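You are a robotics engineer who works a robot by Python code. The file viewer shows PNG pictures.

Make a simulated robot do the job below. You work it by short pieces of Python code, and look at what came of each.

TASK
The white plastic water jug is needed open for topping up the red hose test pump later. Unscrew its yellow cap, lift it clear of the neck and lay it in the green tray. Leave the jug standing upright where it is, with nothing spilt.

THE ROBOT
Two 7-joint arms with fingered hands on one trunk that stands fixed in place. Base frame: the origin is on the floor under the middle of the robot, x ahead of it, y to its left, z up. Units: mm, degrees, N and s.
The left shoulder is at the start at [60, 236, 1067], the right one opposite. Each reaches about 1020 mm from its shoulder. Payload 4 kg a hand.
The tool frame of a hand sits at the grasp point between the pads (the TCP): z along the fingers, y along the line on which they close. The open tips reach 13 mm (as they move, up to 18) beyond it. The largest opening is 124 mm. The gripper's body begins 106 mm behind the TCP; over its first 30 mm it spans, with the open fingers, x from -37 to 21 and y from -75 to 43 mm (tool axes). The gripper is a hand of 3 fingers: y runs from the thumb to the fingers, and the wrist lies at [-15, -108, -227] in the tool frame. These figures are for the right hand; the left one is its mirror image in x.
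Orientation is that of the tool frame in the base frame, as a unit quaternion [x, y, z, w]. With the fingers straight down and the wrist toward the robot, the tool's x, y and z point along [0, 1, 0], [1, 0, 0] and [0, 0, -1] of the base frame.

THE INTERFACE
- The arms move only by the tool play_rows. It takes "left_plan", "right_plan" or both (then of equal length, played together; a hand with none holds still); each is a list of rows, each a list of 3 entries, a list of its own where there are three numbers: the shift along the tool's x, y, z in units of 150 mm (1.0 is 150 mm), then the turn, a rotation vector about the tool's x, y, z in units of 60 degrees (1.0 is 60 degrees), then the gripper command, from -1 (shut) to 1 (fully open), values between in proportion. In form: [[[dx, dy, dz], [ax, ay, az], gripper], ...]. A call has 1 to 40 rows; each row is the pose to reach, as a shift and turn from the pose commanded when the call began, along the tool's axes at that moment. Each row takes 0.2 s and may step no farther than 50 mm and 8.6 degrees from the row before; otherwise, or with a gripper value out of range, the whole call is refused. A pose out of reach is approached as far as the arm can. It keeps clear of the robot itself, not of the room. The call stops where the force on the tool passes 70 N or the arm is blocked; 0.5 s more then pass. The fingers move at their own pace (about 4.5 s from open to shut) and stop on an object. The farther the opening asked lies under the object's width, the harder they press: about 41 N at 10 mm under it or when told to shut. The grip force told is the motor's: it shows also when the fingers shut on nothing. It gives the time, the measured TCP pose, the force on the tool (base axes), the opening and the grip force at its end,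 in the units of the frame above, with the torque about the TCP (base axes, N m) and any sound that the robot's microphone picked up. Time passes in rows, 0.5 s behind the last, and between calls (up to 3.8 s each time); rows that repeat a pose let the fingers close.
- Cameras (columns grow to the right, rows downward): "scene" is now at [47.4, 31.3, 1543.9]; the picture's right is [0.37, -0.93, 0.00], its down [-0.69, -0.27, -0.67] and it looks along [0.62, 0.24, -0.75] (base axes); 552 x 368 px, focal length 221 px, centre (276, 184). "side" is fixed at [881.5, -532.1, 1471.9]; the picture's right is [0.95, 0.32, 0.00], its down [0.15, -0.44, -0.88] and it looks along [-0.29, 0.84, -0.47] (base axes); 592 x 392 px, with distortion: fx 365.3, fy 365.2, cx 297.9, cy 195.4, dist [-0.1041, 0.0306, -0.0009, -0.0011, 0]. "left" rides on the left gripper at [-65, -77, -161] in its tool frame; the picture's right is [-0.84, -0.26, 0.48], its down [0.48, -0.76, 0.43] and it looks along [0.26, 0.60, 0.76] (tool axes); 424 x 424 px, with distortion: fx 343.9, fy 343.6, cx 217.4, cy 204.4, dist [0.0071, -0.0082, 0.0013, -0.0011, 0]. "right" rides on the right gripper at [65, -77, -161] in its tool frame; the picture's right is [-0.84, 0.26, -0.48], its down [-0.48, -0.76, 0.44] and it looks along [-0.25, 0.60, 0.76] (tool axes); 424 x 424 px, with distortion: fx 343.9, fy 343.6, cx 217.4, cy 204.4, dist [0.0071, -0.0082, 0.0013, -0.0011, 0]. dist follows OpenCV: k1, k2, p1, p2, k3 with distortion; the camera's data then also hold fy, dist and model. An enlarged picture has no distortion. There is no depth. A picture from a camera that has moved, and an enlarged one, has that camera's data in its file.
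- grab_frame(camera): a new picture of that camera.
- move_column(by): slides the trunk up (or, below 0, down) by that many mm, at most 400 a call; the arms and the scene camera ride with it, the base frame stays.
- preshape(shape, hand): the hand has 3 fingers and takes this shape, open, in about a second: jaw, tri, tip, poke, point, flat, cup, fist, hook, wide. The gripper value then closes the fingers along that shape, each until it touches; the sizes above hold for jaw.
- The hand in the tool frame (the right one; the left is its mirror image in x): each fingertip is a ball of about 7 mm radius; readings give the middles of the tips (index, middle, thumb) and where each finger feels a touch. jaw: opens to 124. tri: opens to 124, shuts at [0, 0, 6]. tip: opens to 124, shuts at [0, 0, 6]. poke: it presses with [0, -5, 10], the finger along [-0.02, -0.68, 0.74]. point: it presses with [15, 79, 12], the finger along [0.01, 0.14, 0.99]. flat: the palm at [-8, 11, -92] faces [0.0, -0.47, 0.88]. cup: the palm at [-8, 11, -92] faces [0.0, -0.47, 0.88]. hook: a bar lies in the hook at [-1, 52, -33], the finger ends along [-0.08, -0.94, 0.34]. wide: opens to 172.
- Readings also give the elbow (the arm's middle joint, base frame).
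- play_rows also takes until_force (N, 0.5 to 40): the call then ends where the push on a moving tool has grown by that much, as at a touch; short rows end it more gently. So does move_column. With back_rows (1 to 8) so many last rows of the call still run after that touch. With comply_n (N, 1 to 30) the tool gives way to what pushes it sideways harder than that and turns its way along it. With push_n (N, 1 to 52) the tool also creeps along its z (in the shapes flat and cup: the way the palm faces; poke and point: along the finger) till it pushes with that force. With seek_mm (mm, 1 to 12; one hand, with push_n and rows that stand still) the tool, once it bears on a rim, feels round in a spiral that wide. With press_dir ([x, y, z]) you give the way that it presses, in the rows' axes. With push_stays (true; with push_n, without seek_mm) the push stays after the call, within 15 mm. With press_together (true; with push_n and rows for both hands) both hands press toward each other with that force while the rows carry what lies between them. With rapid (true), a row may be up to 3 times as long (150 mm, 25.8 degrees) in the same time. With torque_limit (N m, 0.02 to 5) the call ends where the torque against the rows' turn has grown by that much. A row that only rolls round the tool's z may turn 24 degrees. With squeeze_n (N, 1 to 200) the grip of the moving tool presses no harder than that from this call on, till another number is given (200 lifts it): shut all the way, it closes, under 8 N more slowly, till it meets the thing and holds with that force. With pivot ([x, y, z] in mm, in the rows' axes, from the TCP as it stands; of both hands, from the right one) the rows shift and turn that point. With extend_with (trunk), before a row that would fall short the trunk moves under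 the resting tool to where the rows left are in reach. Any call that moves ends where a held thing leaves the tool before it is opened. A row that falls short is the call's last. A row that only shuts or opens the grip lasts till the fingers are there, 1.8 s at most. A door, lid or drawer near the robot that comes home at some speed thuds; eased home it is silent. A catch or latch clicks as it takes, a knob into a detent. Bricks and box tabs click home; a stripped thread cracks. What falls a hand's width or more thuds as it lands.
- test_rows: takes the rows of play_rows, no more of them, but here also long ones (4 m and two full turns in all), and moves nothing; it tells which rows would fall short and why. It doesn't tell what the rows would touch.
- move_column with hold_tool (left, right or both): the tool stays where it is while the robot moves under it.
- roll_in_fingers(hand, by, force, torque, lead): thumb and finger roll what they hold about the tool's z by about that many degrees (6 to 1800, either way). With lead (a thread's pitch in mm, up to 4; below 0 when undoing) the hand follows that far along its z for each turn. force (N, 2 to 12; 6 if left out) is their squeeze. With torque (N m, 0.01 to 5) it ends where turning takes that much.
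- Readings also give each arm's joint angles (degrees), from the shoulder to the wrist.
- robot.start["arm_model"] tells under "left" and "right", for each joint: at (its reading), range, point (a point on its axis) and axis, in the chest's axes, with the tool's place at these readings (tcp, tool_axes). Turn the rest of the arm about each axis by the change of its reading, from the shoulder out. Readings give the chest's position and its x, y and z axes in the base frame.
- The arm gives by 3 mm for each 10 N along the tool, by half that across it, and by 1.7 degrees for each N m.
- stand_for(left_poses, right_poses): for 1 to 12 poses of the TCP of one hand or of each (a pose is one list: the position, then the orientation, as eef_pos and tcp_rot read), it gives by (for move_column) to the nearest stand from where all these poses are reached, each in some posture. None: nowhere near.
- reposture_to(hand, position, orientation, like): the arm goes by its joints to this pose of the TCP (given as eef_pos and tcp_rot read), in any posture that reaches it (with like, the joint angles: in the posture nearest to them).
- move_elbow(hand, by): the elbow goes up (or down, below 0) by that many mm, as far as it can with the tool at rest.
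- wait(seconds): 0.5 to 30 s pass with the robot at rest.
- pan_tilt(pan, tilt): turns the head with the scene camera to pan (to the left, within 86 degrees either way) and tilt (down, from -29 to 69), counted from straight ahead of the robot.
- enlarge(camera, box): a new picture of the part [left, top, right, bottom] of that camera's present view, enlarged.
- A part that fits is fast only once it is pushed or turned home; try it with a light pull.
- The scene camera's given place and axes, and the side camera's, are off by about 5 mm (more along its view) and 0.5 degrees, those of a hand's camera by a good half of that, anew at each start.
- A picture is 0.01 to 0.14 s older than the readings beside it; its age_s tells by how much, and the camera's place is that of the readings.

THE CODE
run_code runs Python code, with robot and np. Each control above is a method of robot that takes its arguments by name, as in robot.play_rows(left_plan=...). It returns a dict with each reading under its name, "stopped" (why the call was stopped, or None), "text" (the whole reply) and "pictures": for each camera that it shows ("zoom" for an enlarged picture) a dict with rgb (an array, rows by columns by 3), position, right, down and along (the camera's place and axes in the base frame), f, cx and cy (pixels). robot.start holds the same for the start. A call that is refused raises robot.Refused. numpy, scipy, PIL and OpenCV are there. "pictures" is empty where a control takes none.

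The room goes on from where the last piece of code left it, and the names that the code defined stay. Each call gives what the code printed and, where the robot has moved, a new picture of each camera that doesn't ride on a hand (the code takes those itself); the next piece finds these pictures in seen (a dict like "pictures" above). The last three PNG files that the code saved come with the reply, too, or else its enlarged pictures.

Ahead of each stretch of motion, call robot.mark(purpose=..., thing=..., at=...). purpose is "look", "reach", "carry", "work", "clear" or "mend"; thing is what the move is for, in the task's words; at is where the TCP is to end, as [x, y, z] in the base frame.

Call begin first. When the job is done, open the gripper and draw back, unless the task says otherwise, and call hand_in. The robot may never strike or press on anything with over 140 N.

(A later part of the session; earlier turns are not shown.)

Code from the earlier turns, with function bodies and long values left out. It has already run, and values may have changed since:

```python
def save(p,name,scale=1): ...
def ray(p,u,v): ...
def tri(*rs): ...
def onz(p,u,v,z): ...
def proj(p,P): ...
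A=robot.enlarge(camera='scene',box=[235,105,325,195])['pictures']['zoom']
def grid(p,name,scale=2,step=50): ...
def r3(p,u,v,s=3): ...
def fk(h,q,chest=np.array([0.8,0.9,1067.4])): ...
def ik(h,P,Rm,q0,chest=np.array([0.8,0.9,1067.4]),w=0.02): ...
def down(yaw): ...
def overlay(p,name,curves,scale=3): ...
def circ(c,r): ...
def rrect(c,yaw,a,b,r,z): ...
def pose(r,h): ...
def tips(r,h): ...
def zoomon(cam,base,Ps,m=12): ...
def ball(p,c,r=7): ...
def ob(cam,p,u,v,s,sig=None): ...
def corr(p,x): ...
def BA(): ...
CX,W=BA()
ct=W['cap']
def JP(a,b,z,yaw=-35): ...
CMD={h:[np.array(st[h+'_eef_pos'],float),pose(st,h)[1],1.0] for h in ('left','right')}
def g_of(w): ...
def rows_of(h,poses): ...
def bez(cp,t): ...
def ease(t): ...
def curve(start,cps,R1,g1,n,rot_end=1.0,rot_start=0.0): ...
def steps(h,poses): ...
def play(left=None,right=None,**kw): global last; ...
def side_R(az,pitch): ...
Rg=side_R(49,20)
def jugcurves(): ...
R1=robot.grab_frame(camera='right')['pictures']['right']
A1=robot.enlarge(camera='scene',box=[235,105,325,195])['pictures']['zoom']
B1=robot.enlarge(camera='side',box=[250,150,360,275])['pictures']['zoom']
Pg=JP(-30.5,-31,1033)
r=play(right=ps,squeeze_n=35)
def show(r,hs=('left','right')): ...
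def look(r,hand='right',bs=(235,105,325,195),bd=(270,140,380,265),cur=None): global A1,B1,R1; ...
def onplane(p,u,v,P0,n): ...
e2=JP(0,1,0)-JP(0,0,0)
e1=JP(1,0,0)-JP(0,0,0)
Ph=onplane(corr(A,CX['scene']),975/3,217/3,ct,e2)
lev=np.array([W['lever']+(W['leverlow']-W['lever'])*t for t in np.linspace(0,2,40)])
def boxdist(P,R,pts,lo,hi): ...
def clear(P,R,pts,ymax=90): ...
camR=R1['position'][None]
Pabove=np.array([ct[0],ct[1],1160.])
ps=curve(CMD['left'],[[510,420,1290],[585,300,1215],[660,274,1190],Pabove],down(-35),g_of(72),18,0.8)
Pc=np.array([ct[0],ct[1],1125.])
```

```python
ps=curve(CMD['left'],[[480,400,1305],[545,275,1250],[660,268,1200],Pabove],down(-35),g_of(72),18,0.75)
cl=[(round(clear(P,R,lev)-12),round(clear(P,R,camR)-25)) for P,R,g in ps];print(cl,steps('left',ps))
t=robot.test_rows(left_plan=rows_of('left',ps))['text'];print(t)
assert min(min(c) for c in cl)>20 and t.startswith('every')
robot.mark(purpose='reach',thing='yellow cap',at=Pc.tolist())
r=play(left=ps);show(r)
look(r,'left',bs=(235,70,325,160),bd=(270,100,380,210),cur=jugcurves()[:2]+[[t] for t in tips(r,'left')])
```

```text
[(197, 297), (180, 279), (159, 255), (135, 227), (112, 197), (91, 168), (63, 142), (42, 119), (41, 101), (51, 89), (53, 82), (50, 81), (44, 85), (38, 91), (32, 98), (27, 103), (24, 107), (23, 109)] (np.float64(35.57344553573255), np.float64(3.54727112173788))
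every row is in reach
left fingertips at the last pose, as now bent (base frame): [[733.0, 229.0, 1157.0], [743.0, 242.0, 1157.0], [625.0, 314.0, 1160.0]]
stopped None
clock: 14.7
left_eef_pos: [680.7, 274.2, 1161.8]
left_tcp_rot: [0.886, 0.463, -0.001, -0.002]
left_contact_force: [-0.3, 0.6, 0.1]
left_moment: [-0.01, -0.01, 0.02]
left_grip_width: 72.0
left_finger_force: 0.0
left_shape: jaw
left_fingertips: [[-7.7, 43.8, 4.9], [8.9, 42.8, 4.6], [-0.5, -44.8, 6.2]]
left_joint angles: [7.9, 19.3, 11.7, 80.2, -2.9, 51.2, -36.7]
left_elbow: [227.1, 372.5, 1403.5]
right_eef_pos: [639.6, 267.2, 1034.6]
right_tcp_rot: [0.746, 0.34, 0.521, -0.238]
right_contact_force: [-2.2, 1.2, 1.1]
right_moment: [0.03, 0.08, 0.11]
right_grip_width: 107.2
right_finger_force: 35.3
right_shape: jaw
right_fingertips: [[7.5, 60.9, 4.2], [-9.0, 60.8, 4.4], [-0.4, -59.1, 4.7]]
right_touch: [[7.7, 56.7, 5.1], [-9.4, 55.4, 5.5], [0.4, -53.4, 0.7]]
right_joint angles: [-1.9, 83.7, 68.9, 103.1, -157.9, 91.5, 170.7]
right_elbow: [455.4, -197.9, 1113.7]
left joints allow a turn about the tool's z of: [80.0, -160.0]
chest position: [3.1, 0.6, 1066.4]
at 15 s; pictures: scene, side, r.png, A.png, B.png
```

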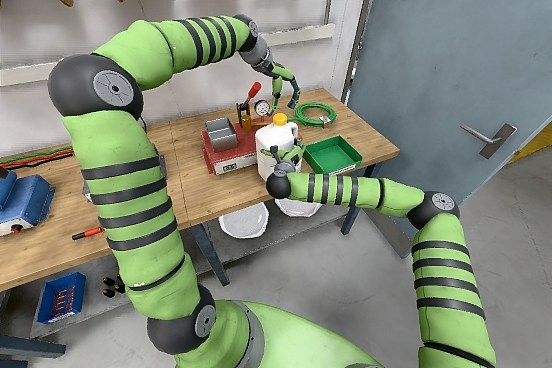

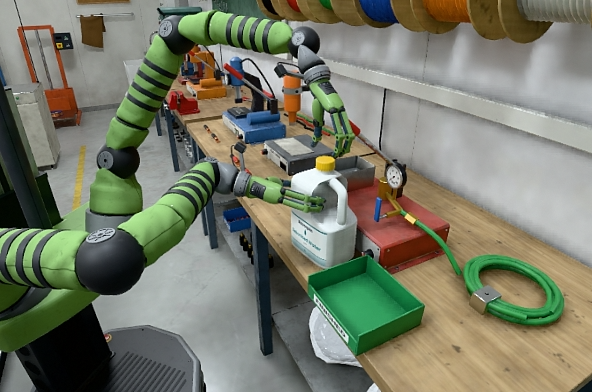

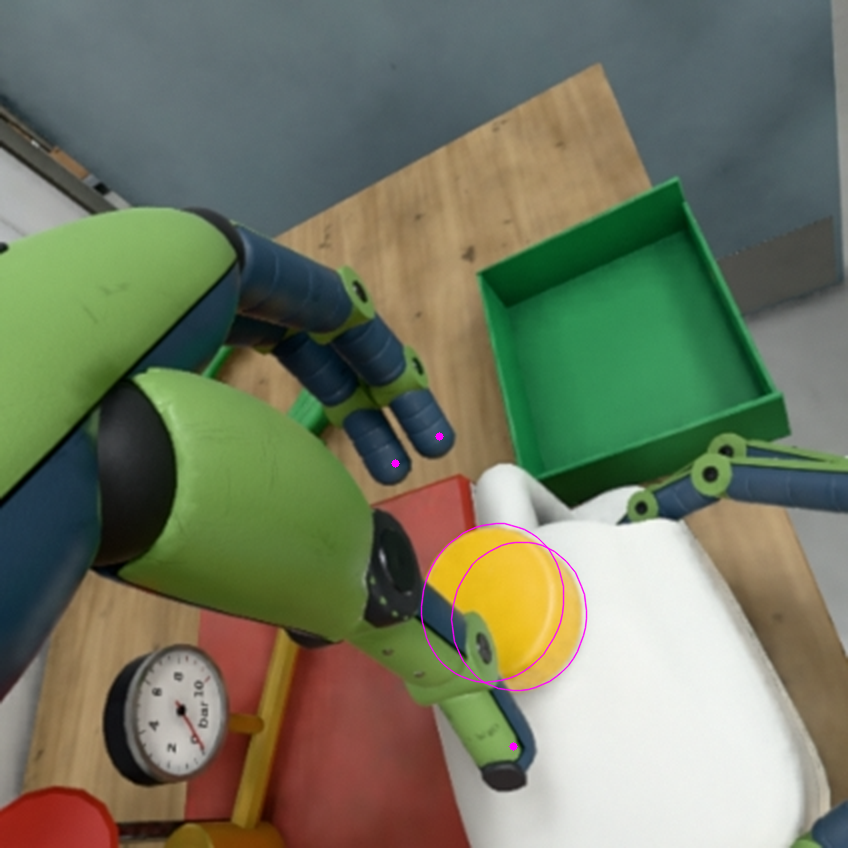

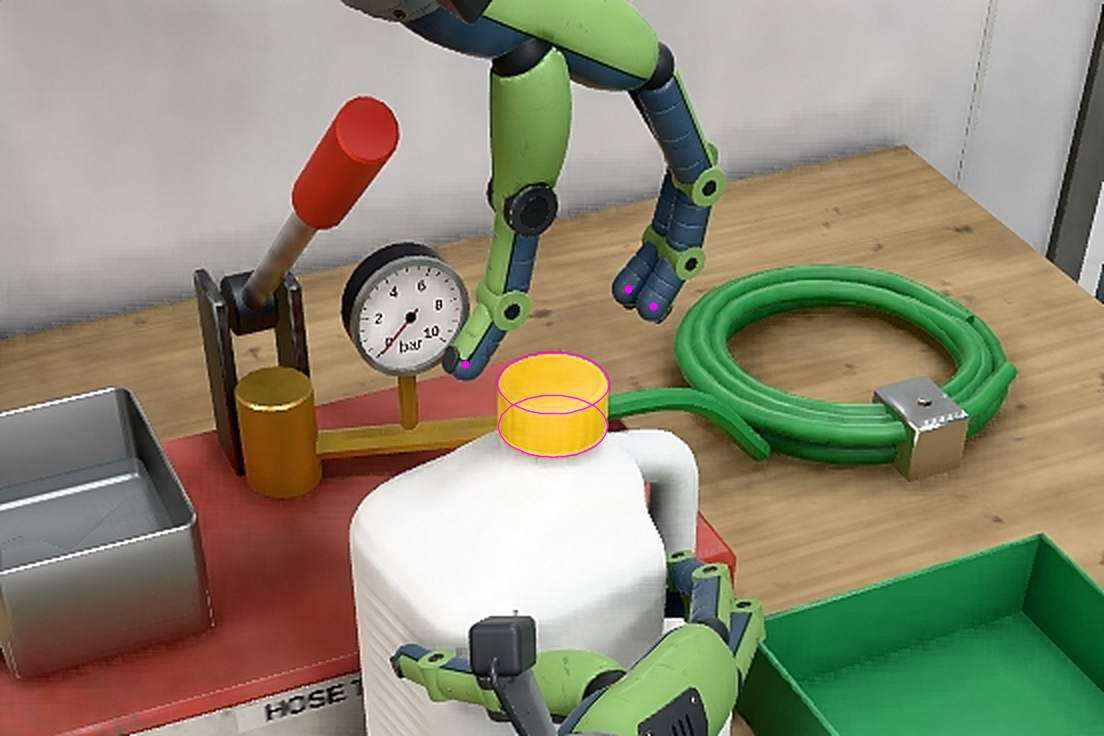

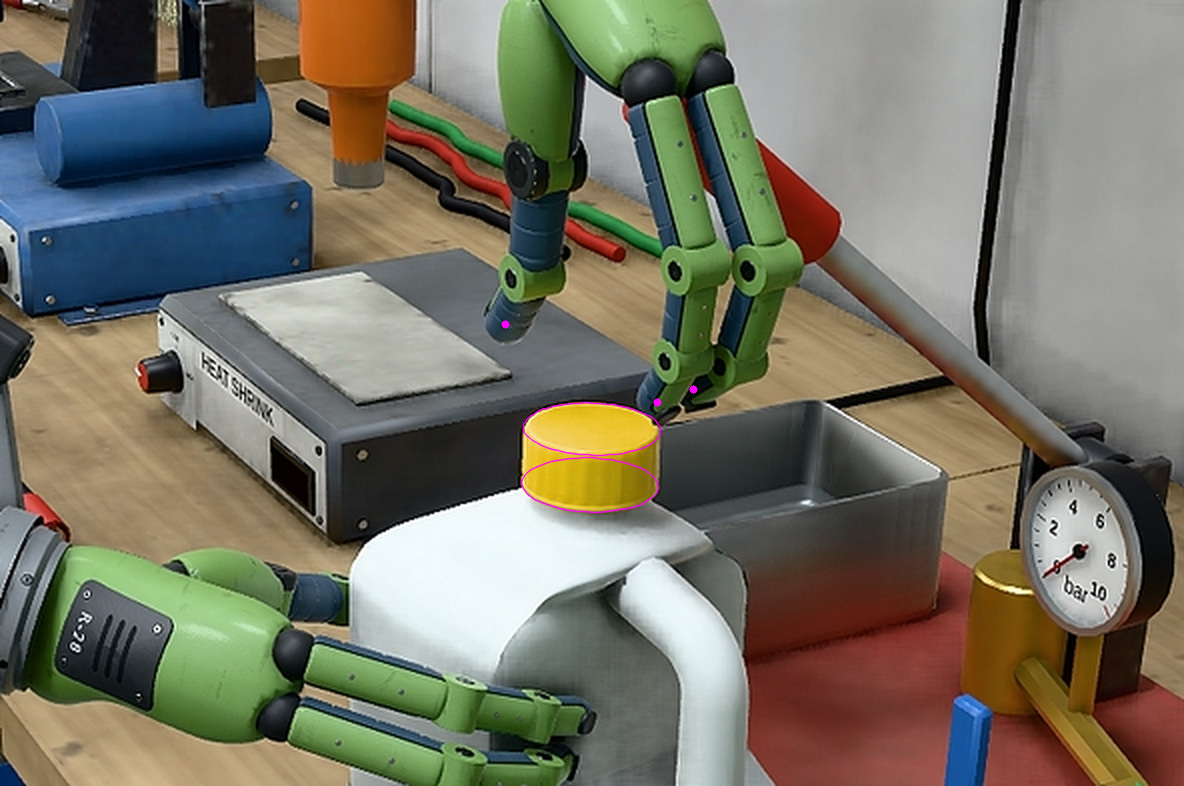

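```python
CMD['left'][0]=pose(r,'left')[0]
Pc=np.array([681.8,276.4,1125.8])
ps=curve(CMD['left'],[Pc],down(-35),g_of(66),5)+[(Pc,down(-35),g_of(30))]*3
r=play(left=ps);show(r)
look(r,'right',bs=(235,70,325,160),bd=(270,100,380,210),cur=jugcurves()[:2]+[[t] for t in tips(r,'left')])
```

```text
stopped None
clock: 17.7
left_eef_pos: [681.7, 277.7, 1127.2]
left_tcp_rot: [0.886, 0.463, -0.001, -0.002]
left_contact_force: [-3.5, 1.6, 1.6]
left_mean force: [-2.45, 1.48, 1.64]
left_moment: [0.01, 0.01, -0.03]
left_grip_width: 48.7
left_finger_force: 13.5
left_shape: jaw
left_fingertips: [[-7.8, 29.0, 5.0], [8.9, 30.1, 3.6], [0.0, -33.9, 7.3]]
left_touch: [[-6.4, 24.8, 4.9], [8.5, 24.8, 4.0], [-1.3, -21.5, -4.0]]
left_joint angles: [9.4, 19.8, 11.6, 84.4, -2.1, 46.5, -38.5]
left_elbow: [229.5, 378.1, 1397.3]
right_eef_pos: [639.4, 265.9, 1035.0]
right_tcp_rot: [0.746, 0.339, 0.521, -0.239]
right_contact_force: [0.9, -0.5, 1.7]
right_mean force: [0.41, -0.32, 1.34]
right_moment: [0.05, 0.06, 0.02]
right_grip_width: 107.5
right_finger_force: 35.0
right_shape: jaw
right_fingertips: [[7.5, 60.9, 4.2], [-9.0, 60.8, 4.4], [-0.4, -59.1, 4.7]]
right_touch: [[8.1, 57.1, 5.2], [-8.5, 57.1, 5.6], [-0.1, -53.6, 1.8]]
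right_joint angles: [-1.9, 83.7, 68.8, 103.0, -157.9, 91.5, 170.7]
right_elbow: [455.4, -197.9, 1113.7]
left joints allow a turn about the tool's z of: [80.0, -170.0]
chest position: [2.9, 0.6, 1066.4]
at 18 s; pictures: scene, side, r.png, A.png, B.png
```

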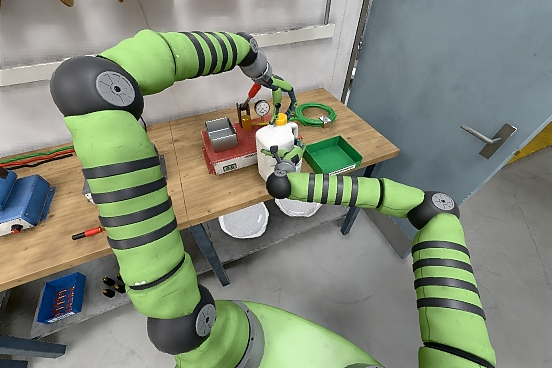

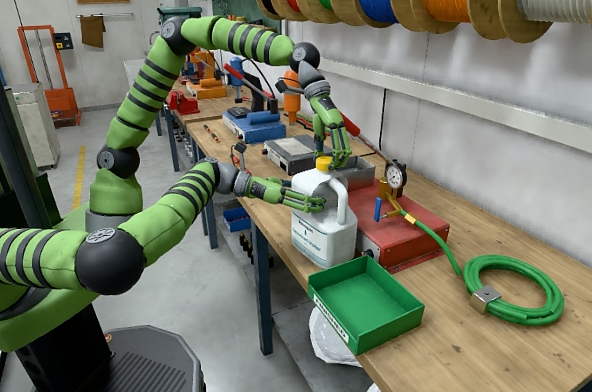

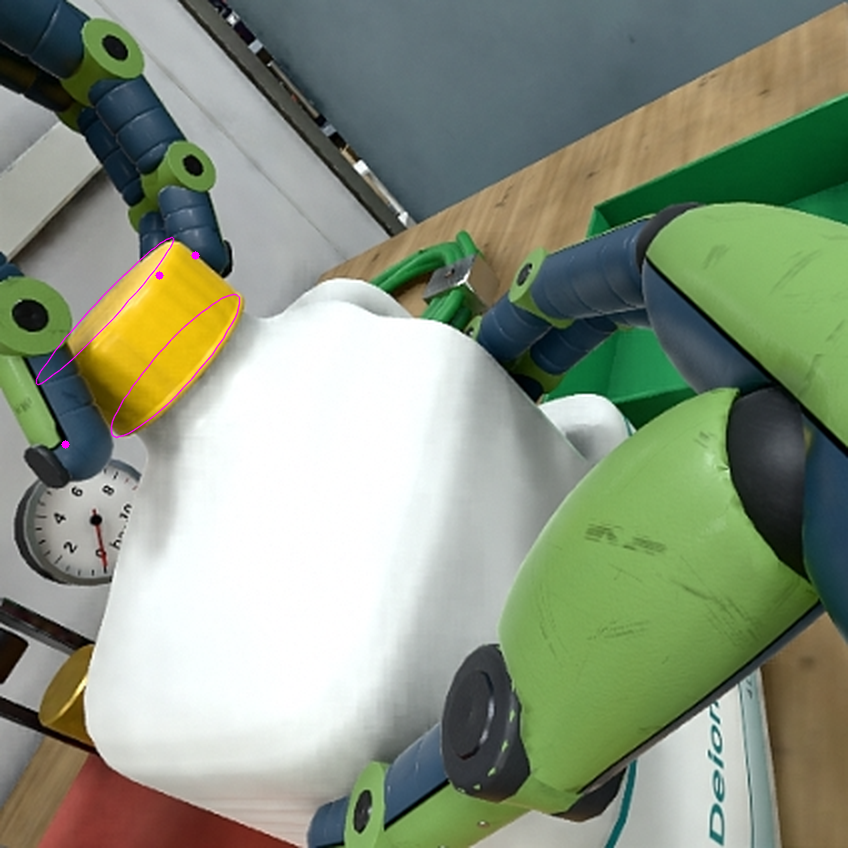

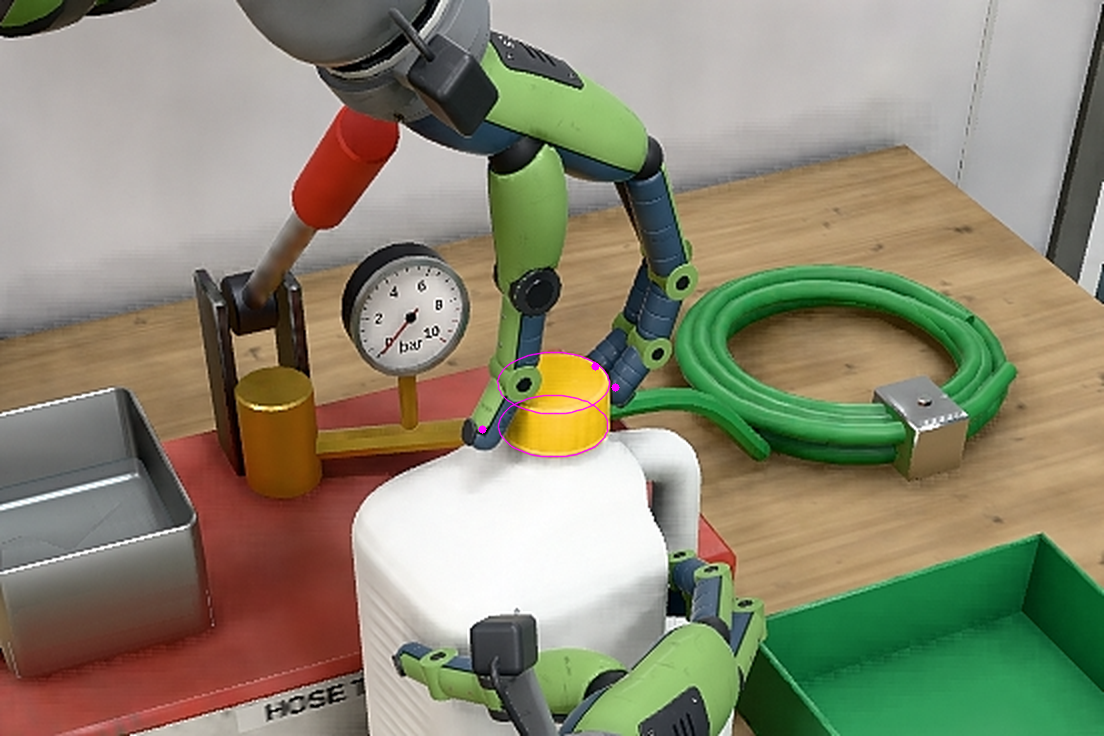

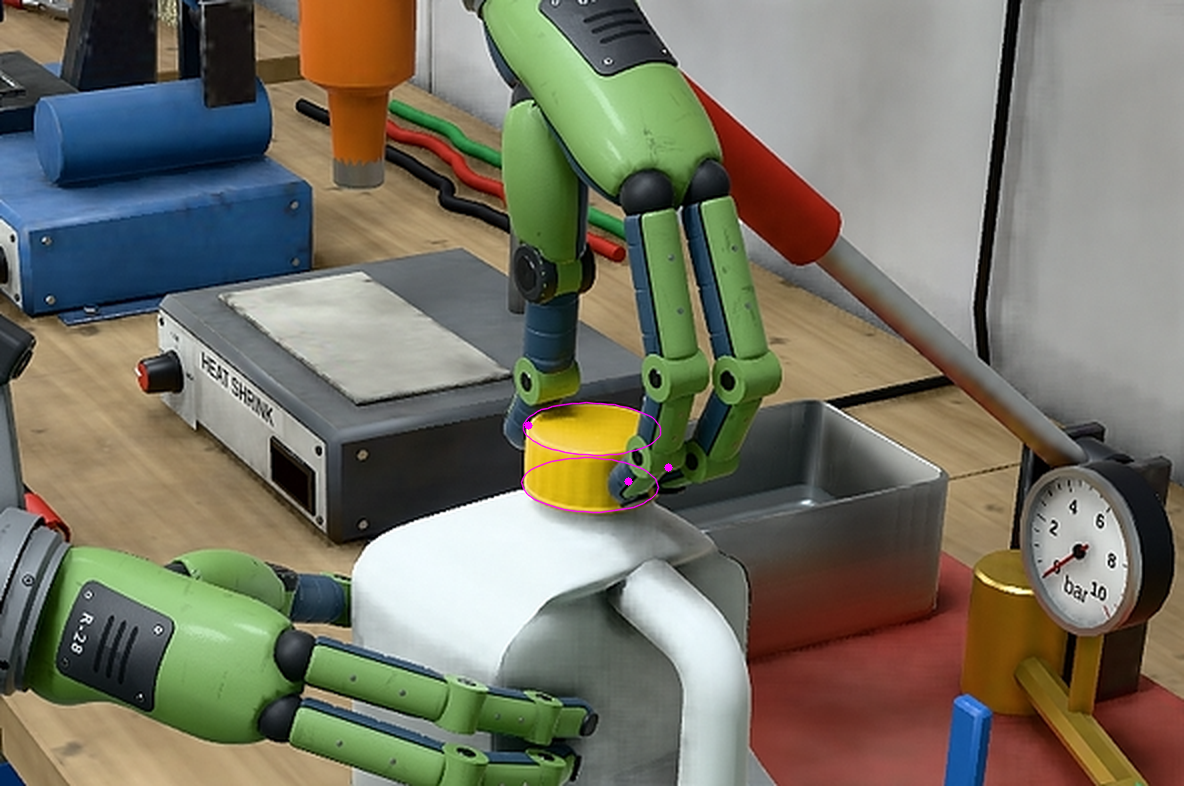

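```python
g=robot.grab_frame(camera='left');print(g['text'])
if 'left_finger_force' not in g:
    r=robot.wait(seconds=0.5);show(r)
save(g['pictures']['left'],'l.png',2)
z=robot.enlarge(camera='right',box=[0,90,160,260])['pictures']['zoom'];save(z,'z.png',2)
```

```text
taken
stopped None
clock: 18.2
left_eef_pos: [681.6, 277.7, 1127.5]
left_tcp_rot: [0.886, 0.463, -0.001, -0.002]
left_contact_force: [-4.4, 2.6, 2.8]
left_mean force: [-3.72, 1.97, 1.92]
left_moment: [-0.02, 0.02, 0.02]
left_grip_width: 48.3
left_finger_force: 17.4
left_shape: jaw
left_fingertips: [[-7.8, 29.0, 5.0], [9.6, 29.0, 4.4], [-0.5, -33.2, 7.5]]
left_touch: [[-6.7, 25.1, 4.7], [7.5, 24.4, 5.3], [-1.5, -20.2, -4.2]]
left_joint angles: [9.4, 19.8, 11.6, 84.4, -2.1, 46.6, -38.6]
left_elbow: [229.5, 378.1, 1397.3]
right_eef_pos: [639.4, 265.9, 1035.0]
right_tcp_rot: [0.746, 0.339, 0.521, -0.239]
right_contact_force: [1.1, -0.2, 1.3]
right_mean force: [0.96, -0.39, 1.56]
right_moment: [0.05, 0.07, 0.01]
right_grip_width: 107.5
right_finger_force: 35.6
right_shape: jaw
right_fingertips: [[7.5, 60.9, 4.2], [-9.0, 60.8, 4.4], [-0.4, -59.1, 4.7]]
right_touch: [[8.7, 57.5, 4.3], [-9.1, 57.1, 5.0], [-0.2, -53.8, 1.6]]
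right_joint angles: [-1.9, 83.7, 68.8, 103.0, -157.9, 91.4, 170.7]
right_elbow: [455.4, -197.9, 1113.7]
chest position: [2.9, 0.6, 1066.4]
at 18 s; pictures: scene, side, l.png, z.png
```

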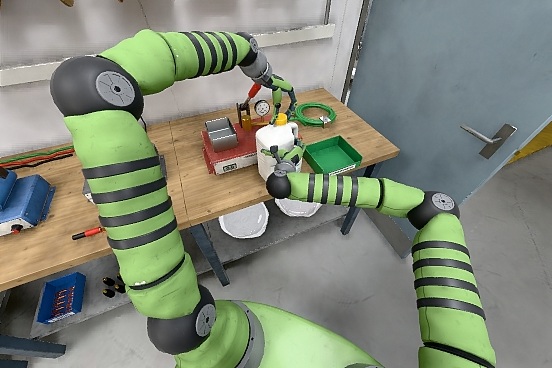

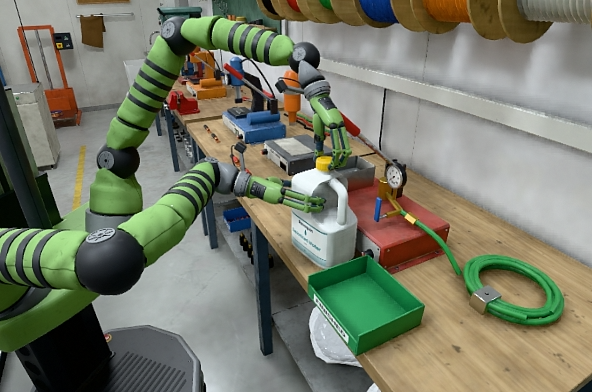

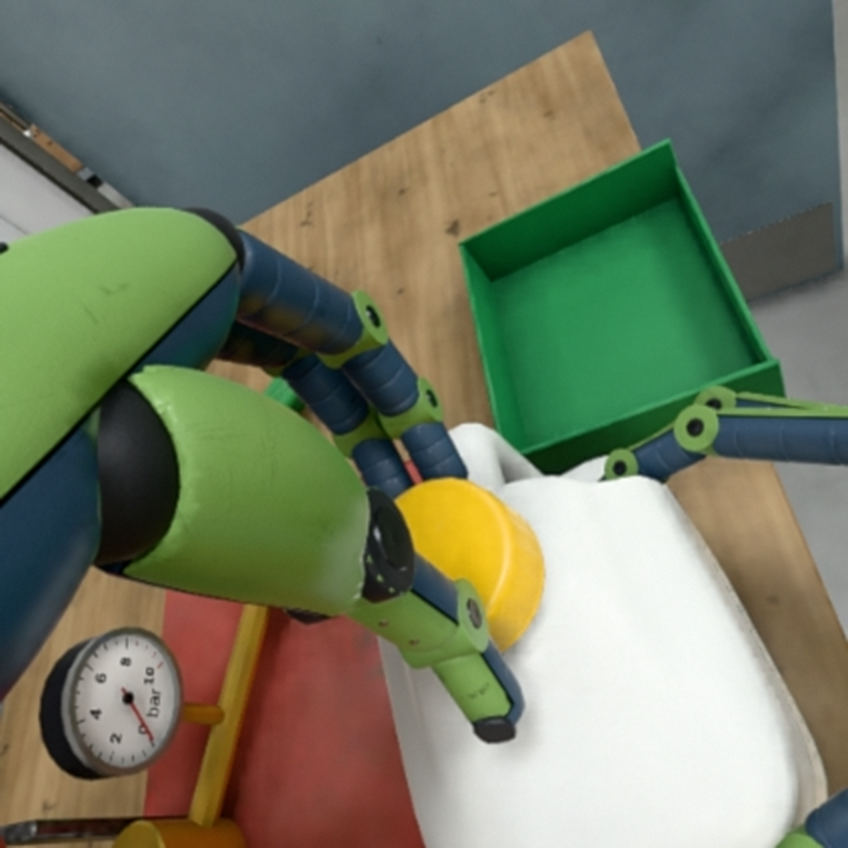

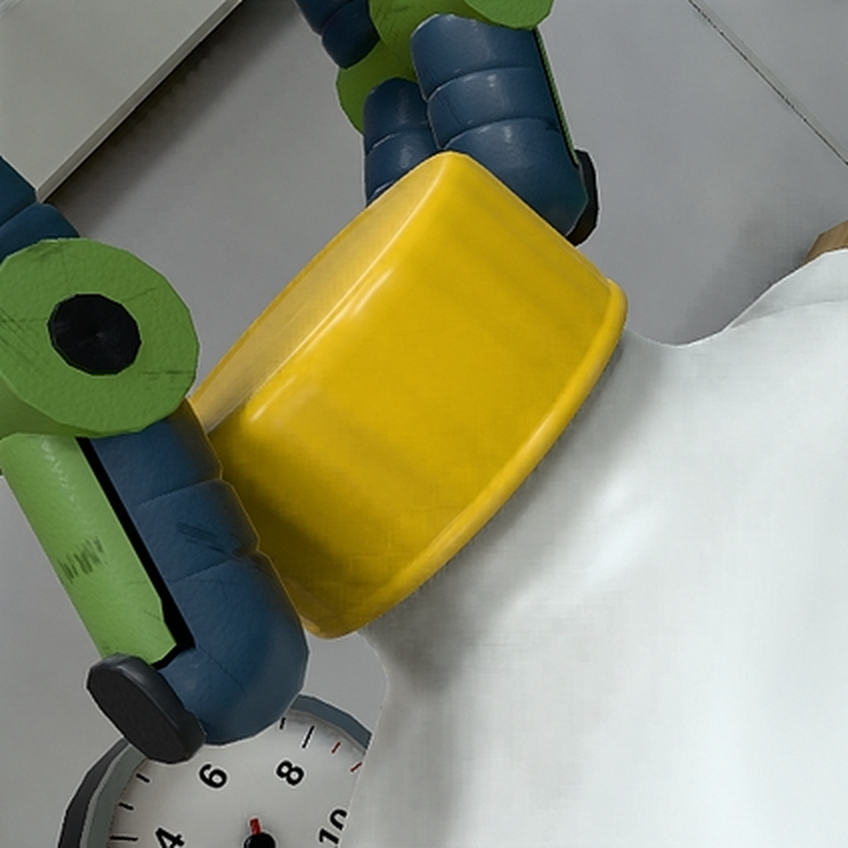

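```python
CMD['left'][0]=np.array([682.1,277.4,1126.9])
ax=np.array([682.4,276.2,0]);PITCH=3.2
def oncap(yaw,z,off=2.0):
    R=down(yaw);return ax+[0,0,z]-off*R[:,1],R
zc=1126.9
robot.mark(purpose='work',thing='yellow cap',at=oncap(110,zc+1.3)[0].tolist())
ps=[(*oncap(-35+a,zc+PITCH*a/360),-1) for a in (1,3,6,10,15,20,25,30)]
r=play(left=ps,torque_limit=2.5);show(r)
z=robot.enlarge(camera='right',box=[0,90,160,260])['pictures']['zoom'];save(z,'z.png',2)
A1=robot.enlarge(camera='scene',box=[235,90,325,180])['pictures']['zoom'];overlay(corr(A1,CX['scene']),'A.png',jugcurves(),2)
```

```text
stopped None
clock: 20.4
left_eef_pos: [679.5, 270.3, 1129.4]
left_tcp_rot: [0.741, 0.671, -0.003, 0.003]
left_contact_force: [-3.4, -8.1, 2.8]
left_moment: [0.01, 0.03, -0.11]
left_grip_width: 42.5
left_finger_force: 35.9
left_shape: jaw
left_fingertips: [[-8.5, 22.8, 3.8], [8.8, 31.2, 5.3], [-6.6, -24.6, 8.9]]
left_touch: [[-4.8, 19.7, 3.7], [8.9, 26.6, 5.4], [-5.1, -15.4, -4.1]]
left_joint angles: [-7.4, 16.1, -3.5, 92.0, -23.4, 37.2, 6.5]
left_elbow: [208.5, 349.0, 1424.2]
right_eef_pos: [640.3, 269.2, 1036.6]
right_tcp_rot: [0.744, 0.342, 0.521, -0.24]
right_contact_force: [5.2, 5.4, 3.4]
right_moment: [-0.02, -0.02, 0.19]
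right_grip_width: 107.6
right_finger_force: 35.3
right_shape: jaw
right_fingertips: [[9.2, 60.1, 5.0], [-8.8, 60.3, 5.8], [-0.4, -59.1, 4.7]]
right_touch: [[9.6, 56.5, 5.5], [-7.9, 55.8, 5.1], [-0.2, -54.4, 1.1]]
right_joint angles: [-2.0, 83.7, 68.8, 102.7, -158.0, 90.8, 170.4]
right_elbow: [455.4, -197.9, 1113.7]
left joints allow a turn about the tool's z of: [110.0, -140.0]
chest position: [2.2, 1.4, 1066.9]
at 20 s; pictures: scene, side, z.png, A.png
```

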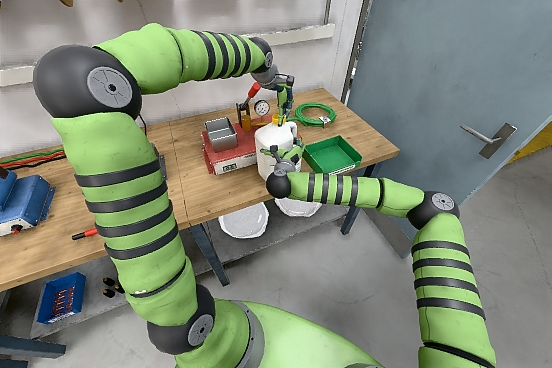

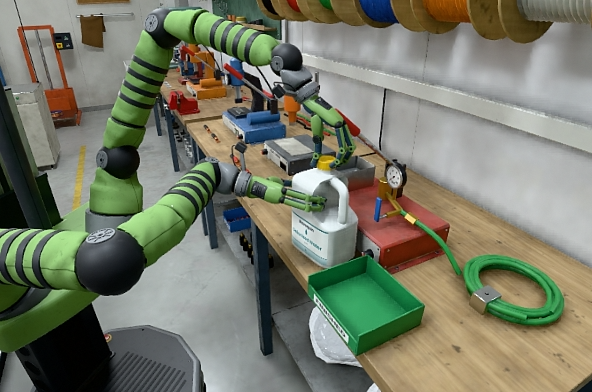

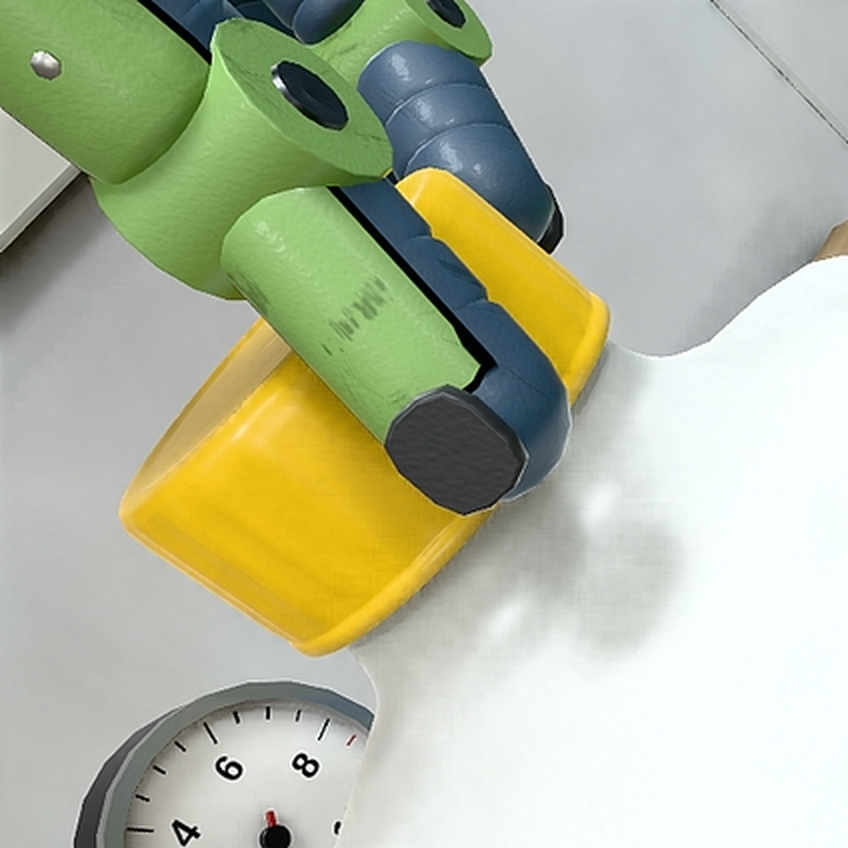

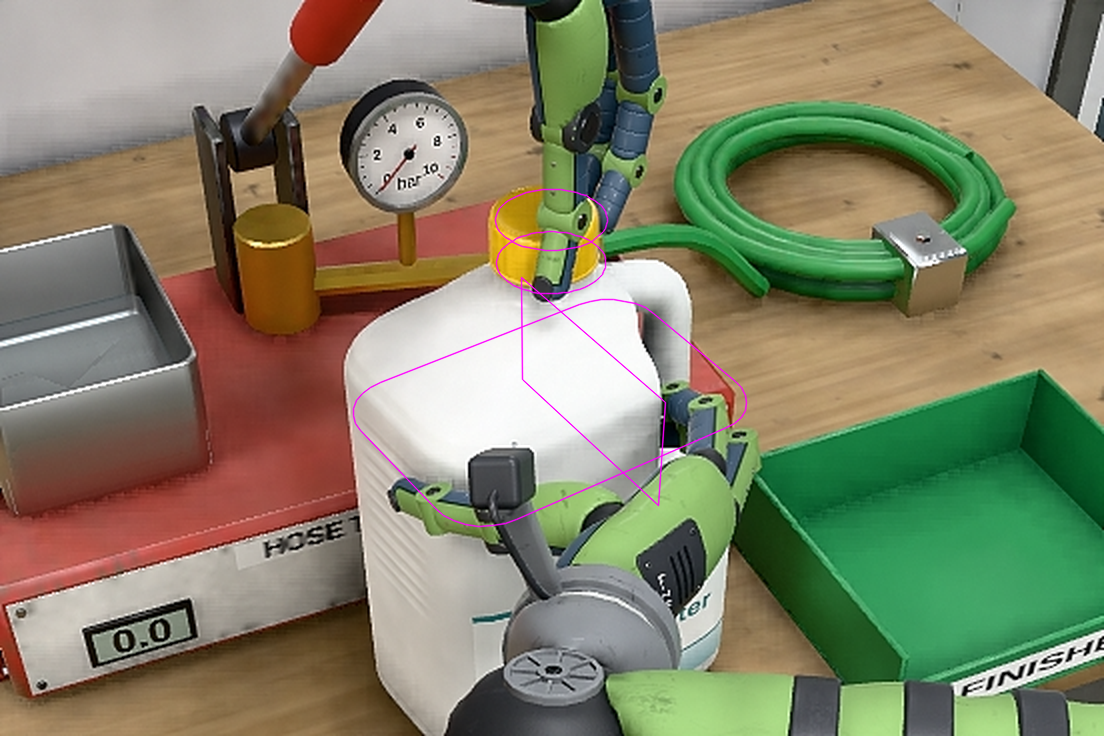

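```python
Rc=corr(R1,CX['right']);Bc=corr(B1,CX['side'])
Pt=np.array([681.7,277.7,1127.2]);Rt=down(-35)
for n,a,b in (('thumb dip',(28,315),(527,381)),('index dip',(194,165),(636,457)),('index pip',(115,47),(654,378))):
    P,e=tri(r3(Rc,*a,2),r3(Bc,*b,2));print(n,(P-Pt)@Rt,np.round(e,1))
# shoulder silhouette, in the plane through the axis facing the right camera
n=(ct-Rc['position'])*[1,1,0];n/=np.linalg.norm(n)
for uv in ((246,314),(265,319),(285,310),(310,290),(143,440),(148,460),(135,500),(120,560),(47,378),(175,240),(240,303),(128,437)):
    P=onplane(Rc,uv[0]/2,uv[1]/2,ct,n);print(uv,round(np.linalg.norm((P-ct)[:2]),1),round(P[2],1))
Ac=corr(A,CX['scene']);n=(ct-Ac['position'])*[1,1,0];n/=np.linalg.norm(n)
B2=robot.enlarge(camera='side',box=[290,135,365,200])['pictures']['zoom'];overlay(corr(B2,CX['side']),'B.png',jugcurves()[:2],2)
save(robot.grab_frame(camera='left')['pictures']['left'],'l.png',2)
```

```text
thumb dip [-11.9 -21.  -15.8] [0.4 0.4]
index dip [-17.9  43.4 -10.5] [0.6 0.6]
index pip [-20.   52.5 -41.4] [0.6 0.6]
(246, 314) 21.7 1104.2
(265, 319) 24.1 1099.4
(285, 310) 29.7 1096.9
(310, 290) 38.7 1095.2
(143, 440) 20.6 1102.6
(148, 460) 24.0 1098.2
(135, 500) 34.2 1093.9
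(120, 560) 49.0 1086.5
(47, 378) 21.4 1129.5
(175, 240) 23.8 1129.5
(240, 303) 22.9 1107.3
(128, 437) 22.1 1106.0
at 20 s; pictures: B.png, l.png
```

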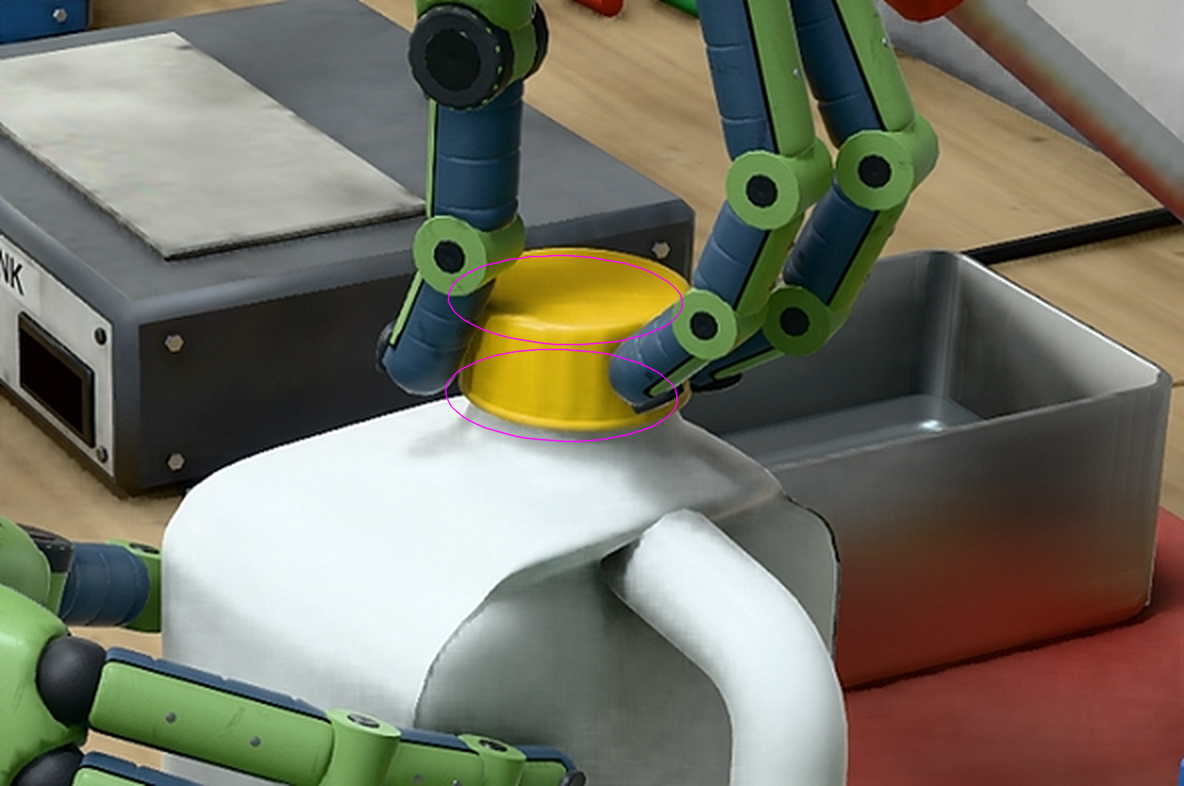

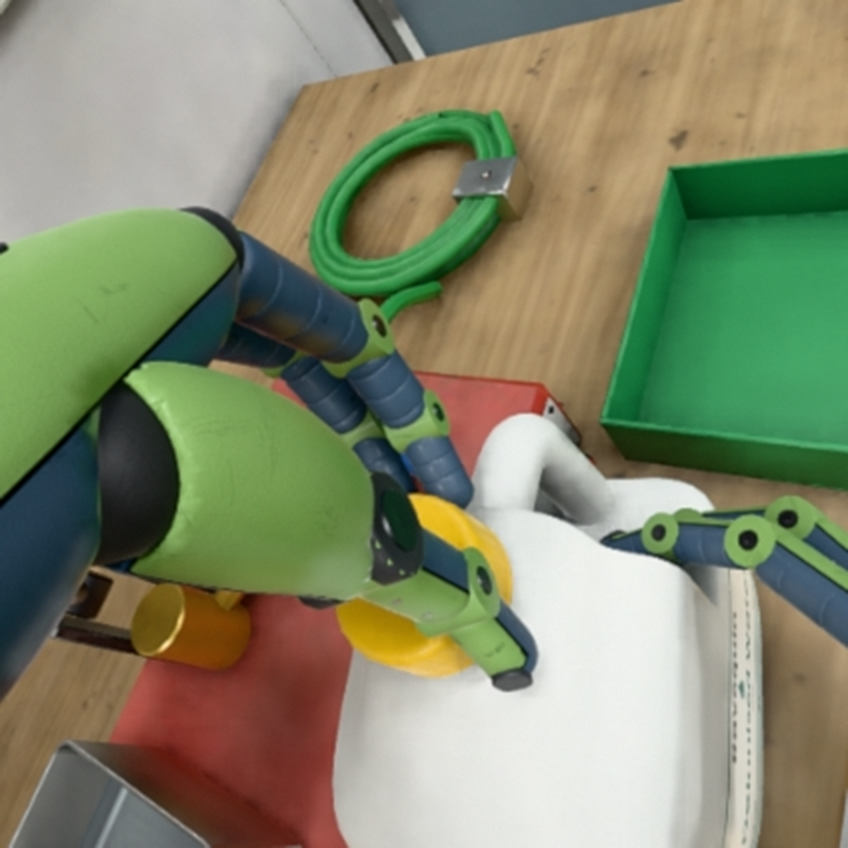

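```python
def tilted(yaw,th):
    R=down(yaw);c,s=np.cos(np.radians(th)),np.sin(np.radians(th))
    return np.stack([R[:,0],c*R[:,1]-s*R[:,2],s*R[:,1]+c*R[:,2]],1)
def oncap(yaw,z,off=4.5,side=0,th=13):
    R=down(yaw);return ax+[0,0,z]-off*R[:,1]+side*R[:,0],tilted(yaw,th)
print(tilted(0,13).round(2).tolist())
zc=1121.3
P1,R1_=oncap(-35,zc,side=1.0)
robot.mark(purpose='mend',thing='yellow cap',at=P1.tolist())
ps=[(CMD['left'][0],CMD['left'][1],g_of(68))]*2+curve(CMD['left'],[P1],R1_,g_of(68),6)
print(steps('left',ps),[round(clear(P,R,lev,65)-12) for P,R,g in ps])
print(robot.test_rows(left_plan=rows_of('left',ps+[(*oncap(y,zc),0) for y in range(-35,116,10)]))['text'])
r=play(left=ps);show(r)
look(r,'right',bs=(235,70,325,160),bd=(285,125,365,200),cur=jugcurves()[:2]+[[t] for t in tips(r,'left')])
print(P1,tips(r,'left'))
```

```text
[[-0.0, 0.97, 0.22], [1.0, 0.0, 0.0], [0.0, 0.22, -0.97]]
(np.float64(1.5084833444481072), np.float64(7.2524766091447574)) [28, 28, 26, 23, 19, 16, 13, 11]
every row is in reach
left fingertips at the last pose, as now bent (base frame): [[682.0, 296.0, 1122.0], [663.0, 296.0, 1123.0], [700.0, 255.0, 1106.0]]
stopped None
clock: 23.9
left_eef_pos: [680.2, 277.9, 1121.0]
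left_tcp_rot: [0.881, 0.46, 0.052, 0.1]
left_contact_force: [0.7, -0.4, -0.6]
left_moment: [-0.02, 0.01, 0.0]
left_grip_width: 67.7
left_finger_force: 0.0
left_shape: jaw
left_fingertips: [[-7.6, 42.4, 4.3], [8.9, 40.9, 5.5], [-0.5, -42.2, 6.4]]
left_joint angles: [22.6, 15.2, 20.9, 95.5, 15.8, 32.4, -57.1]
left_elbow: [194.1, 402.2, 1406.6]
right_eef_pos: [640.5, 267.9, 1033.4]
right_tcp_rot: [0.745, 0.341, 0.522, -0.237]
right_contact_force: [1.1, 0.7, 1.1]
right_moment: [-0.09, 0.0, 0.08]
right_grip_width: 107.6
right_finger_force: 35.3
right_shape: jaw
right_fingertips: [[8.3, 60.1, 4.5], [-8.8, 60.3, 5.8], [-0.4, -59.1, 4.7]]
right_touch: [[8.4, 55.7, 5.3], [-8.9, 56.8, 5.0], [1.2, -53.9, 1.9]]
right_joint angles: [-1.9, 83.6, 68.7, 103.0, -158.0, 91.4, 170.6]
right_elbow: [455.4, -197.9, 1113.7]
left joints allow a turn about the tool's z of: [110.0, -20.0]
chest position: [2.2, 1.4, 1066.5]
[ 679.3  279.6 1121.3] [[ 710.6  247.5 1126.3]
 [ 719.   261.7 1124.8]
 [ 647.3  300.2 1105.3]]
at 24 s; pictures: scene, side, r.png, A.png, B.png
```

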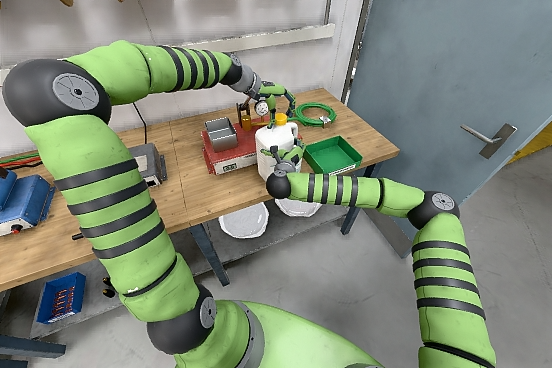

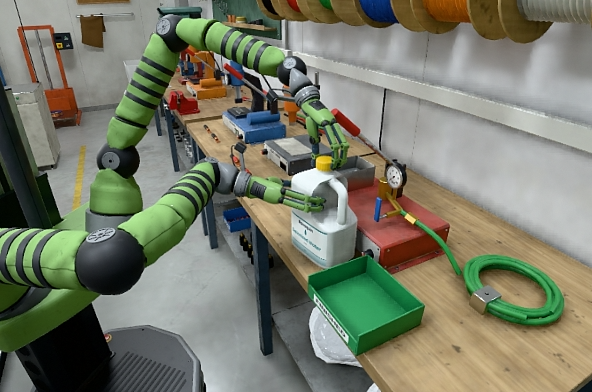

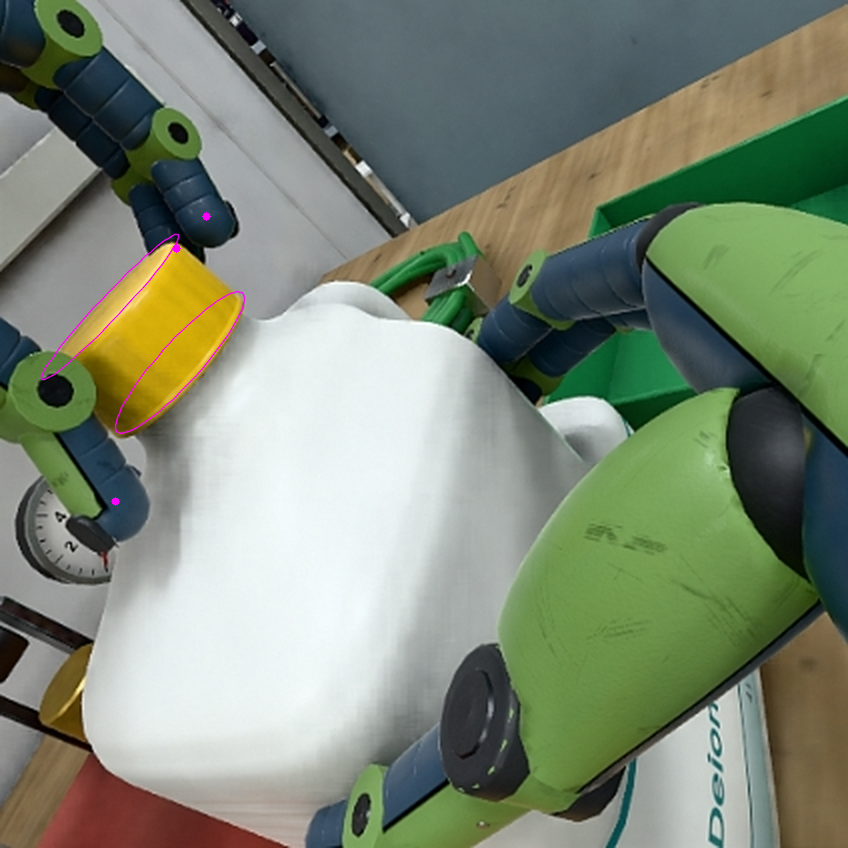

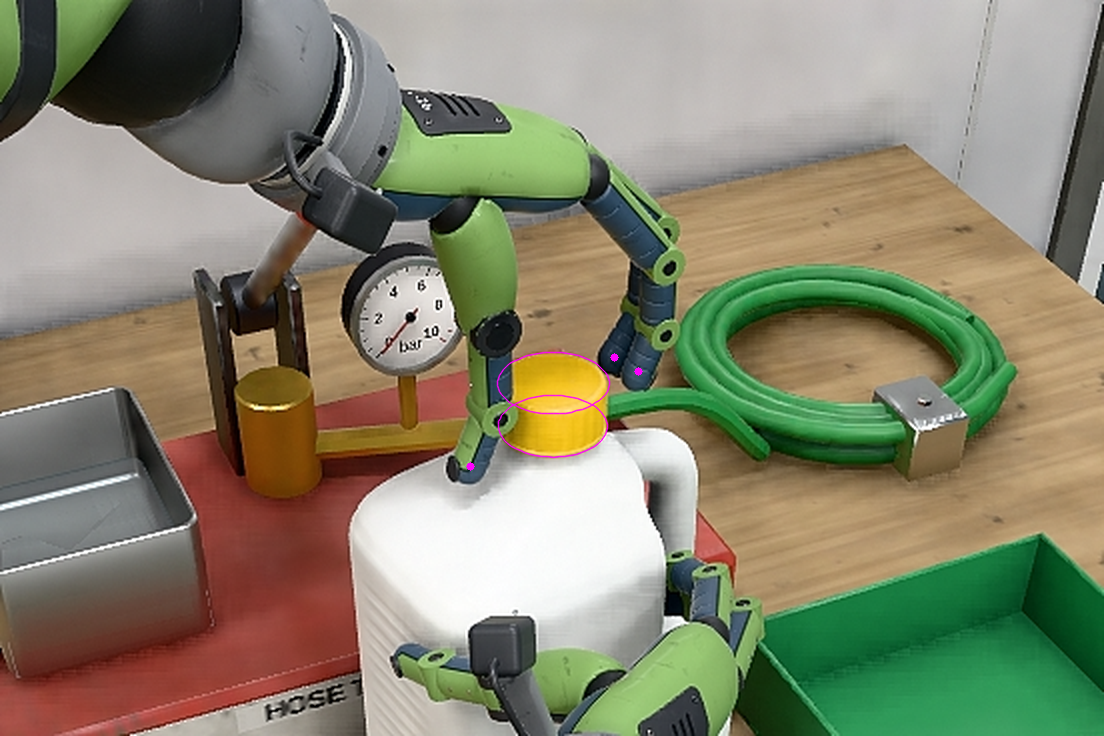

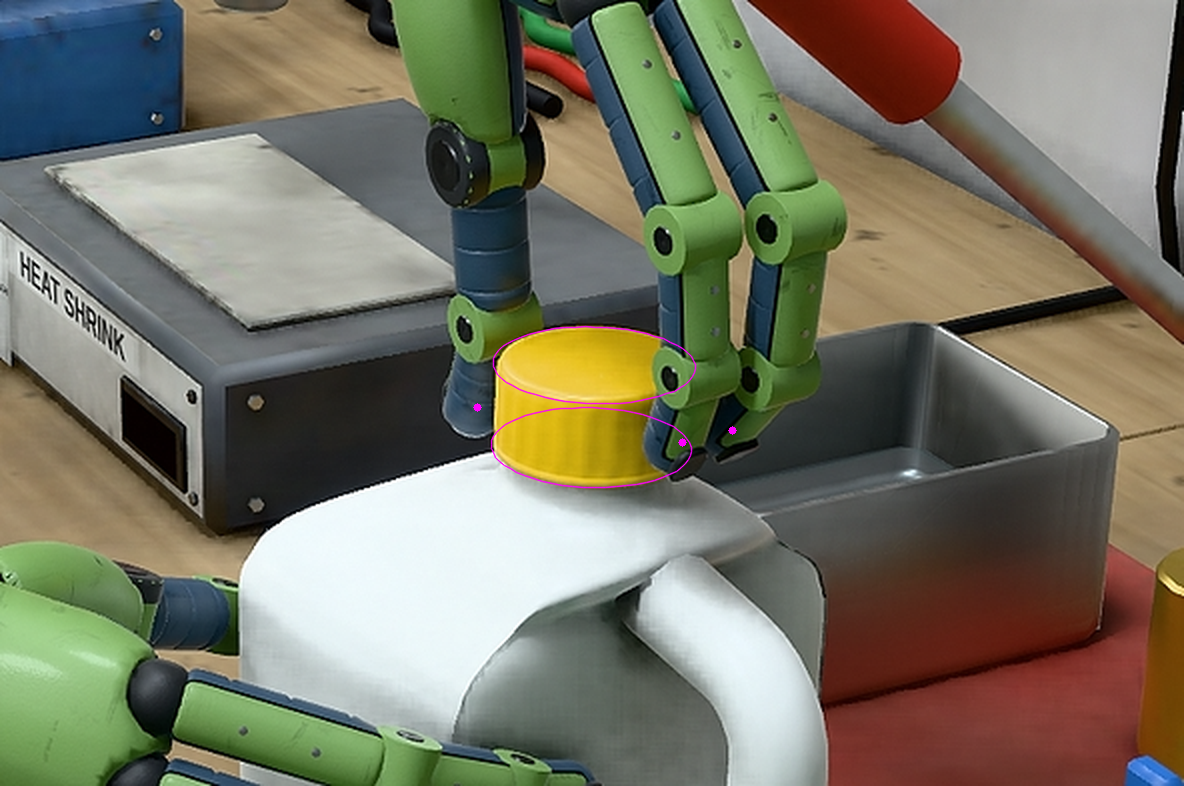

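```python
Ac=corr(A1,CX['scene']);Bc=corr(B1,CX['side']);Rc=corr(R1,CX['right'])
vi=tri(r3(Ac,639,373,2),r3(Bc,673,445,2),r3(Rc,208,219,2));vt=tri(r3(Ac,468,467,2),r3(Bc,471,410,2),r3(Rc,114,506,2));vc=tri(r3(Ac,553,382,2),r3(Bc,596,364,2),r3(Rc,111,309,2))
print(vi,vt,vc);print(tips(r,'left'))
print('index rel',(vi[0]-vc[0])@down(-35),'thumb rel',(vt[0]-vc[0])@down(-35))
L1=robot.grab_frame(camera='left')['pictures']['left'];Lc=corr(L1,CX['left'])
overlay(Lc,'l.png',[circ(vc[0],23),circ(vc[0]-[0,0,21],23.7)]+[ball(Lc,t) for t in tips(r,'left')],3)
```

```text
(array([ 709. ,  247. , 1125.8]), [0.6820676974607444, 0.32482103430456144, 0.6195195286589729]) (array([ 646. ,  300.5, 1104.8]), [0.45541579776740254, 0.6067107167850644, 0.15781474690663763]) (array([ 682.8,  276.7, 1130.1]), [0.5502919175960236, 0.30619617384492925, 0.5782397566033756])
[[ 710.6  247.5 1126.3]
 [ 719.   261.7 1124.8]
 [ 647.3  300.2 1105.3]]
index rel [-9.3 38.5  4.4] thumb rel [ -1.6 -43.8  25.3]
at 24 s; pictures: l.png
```

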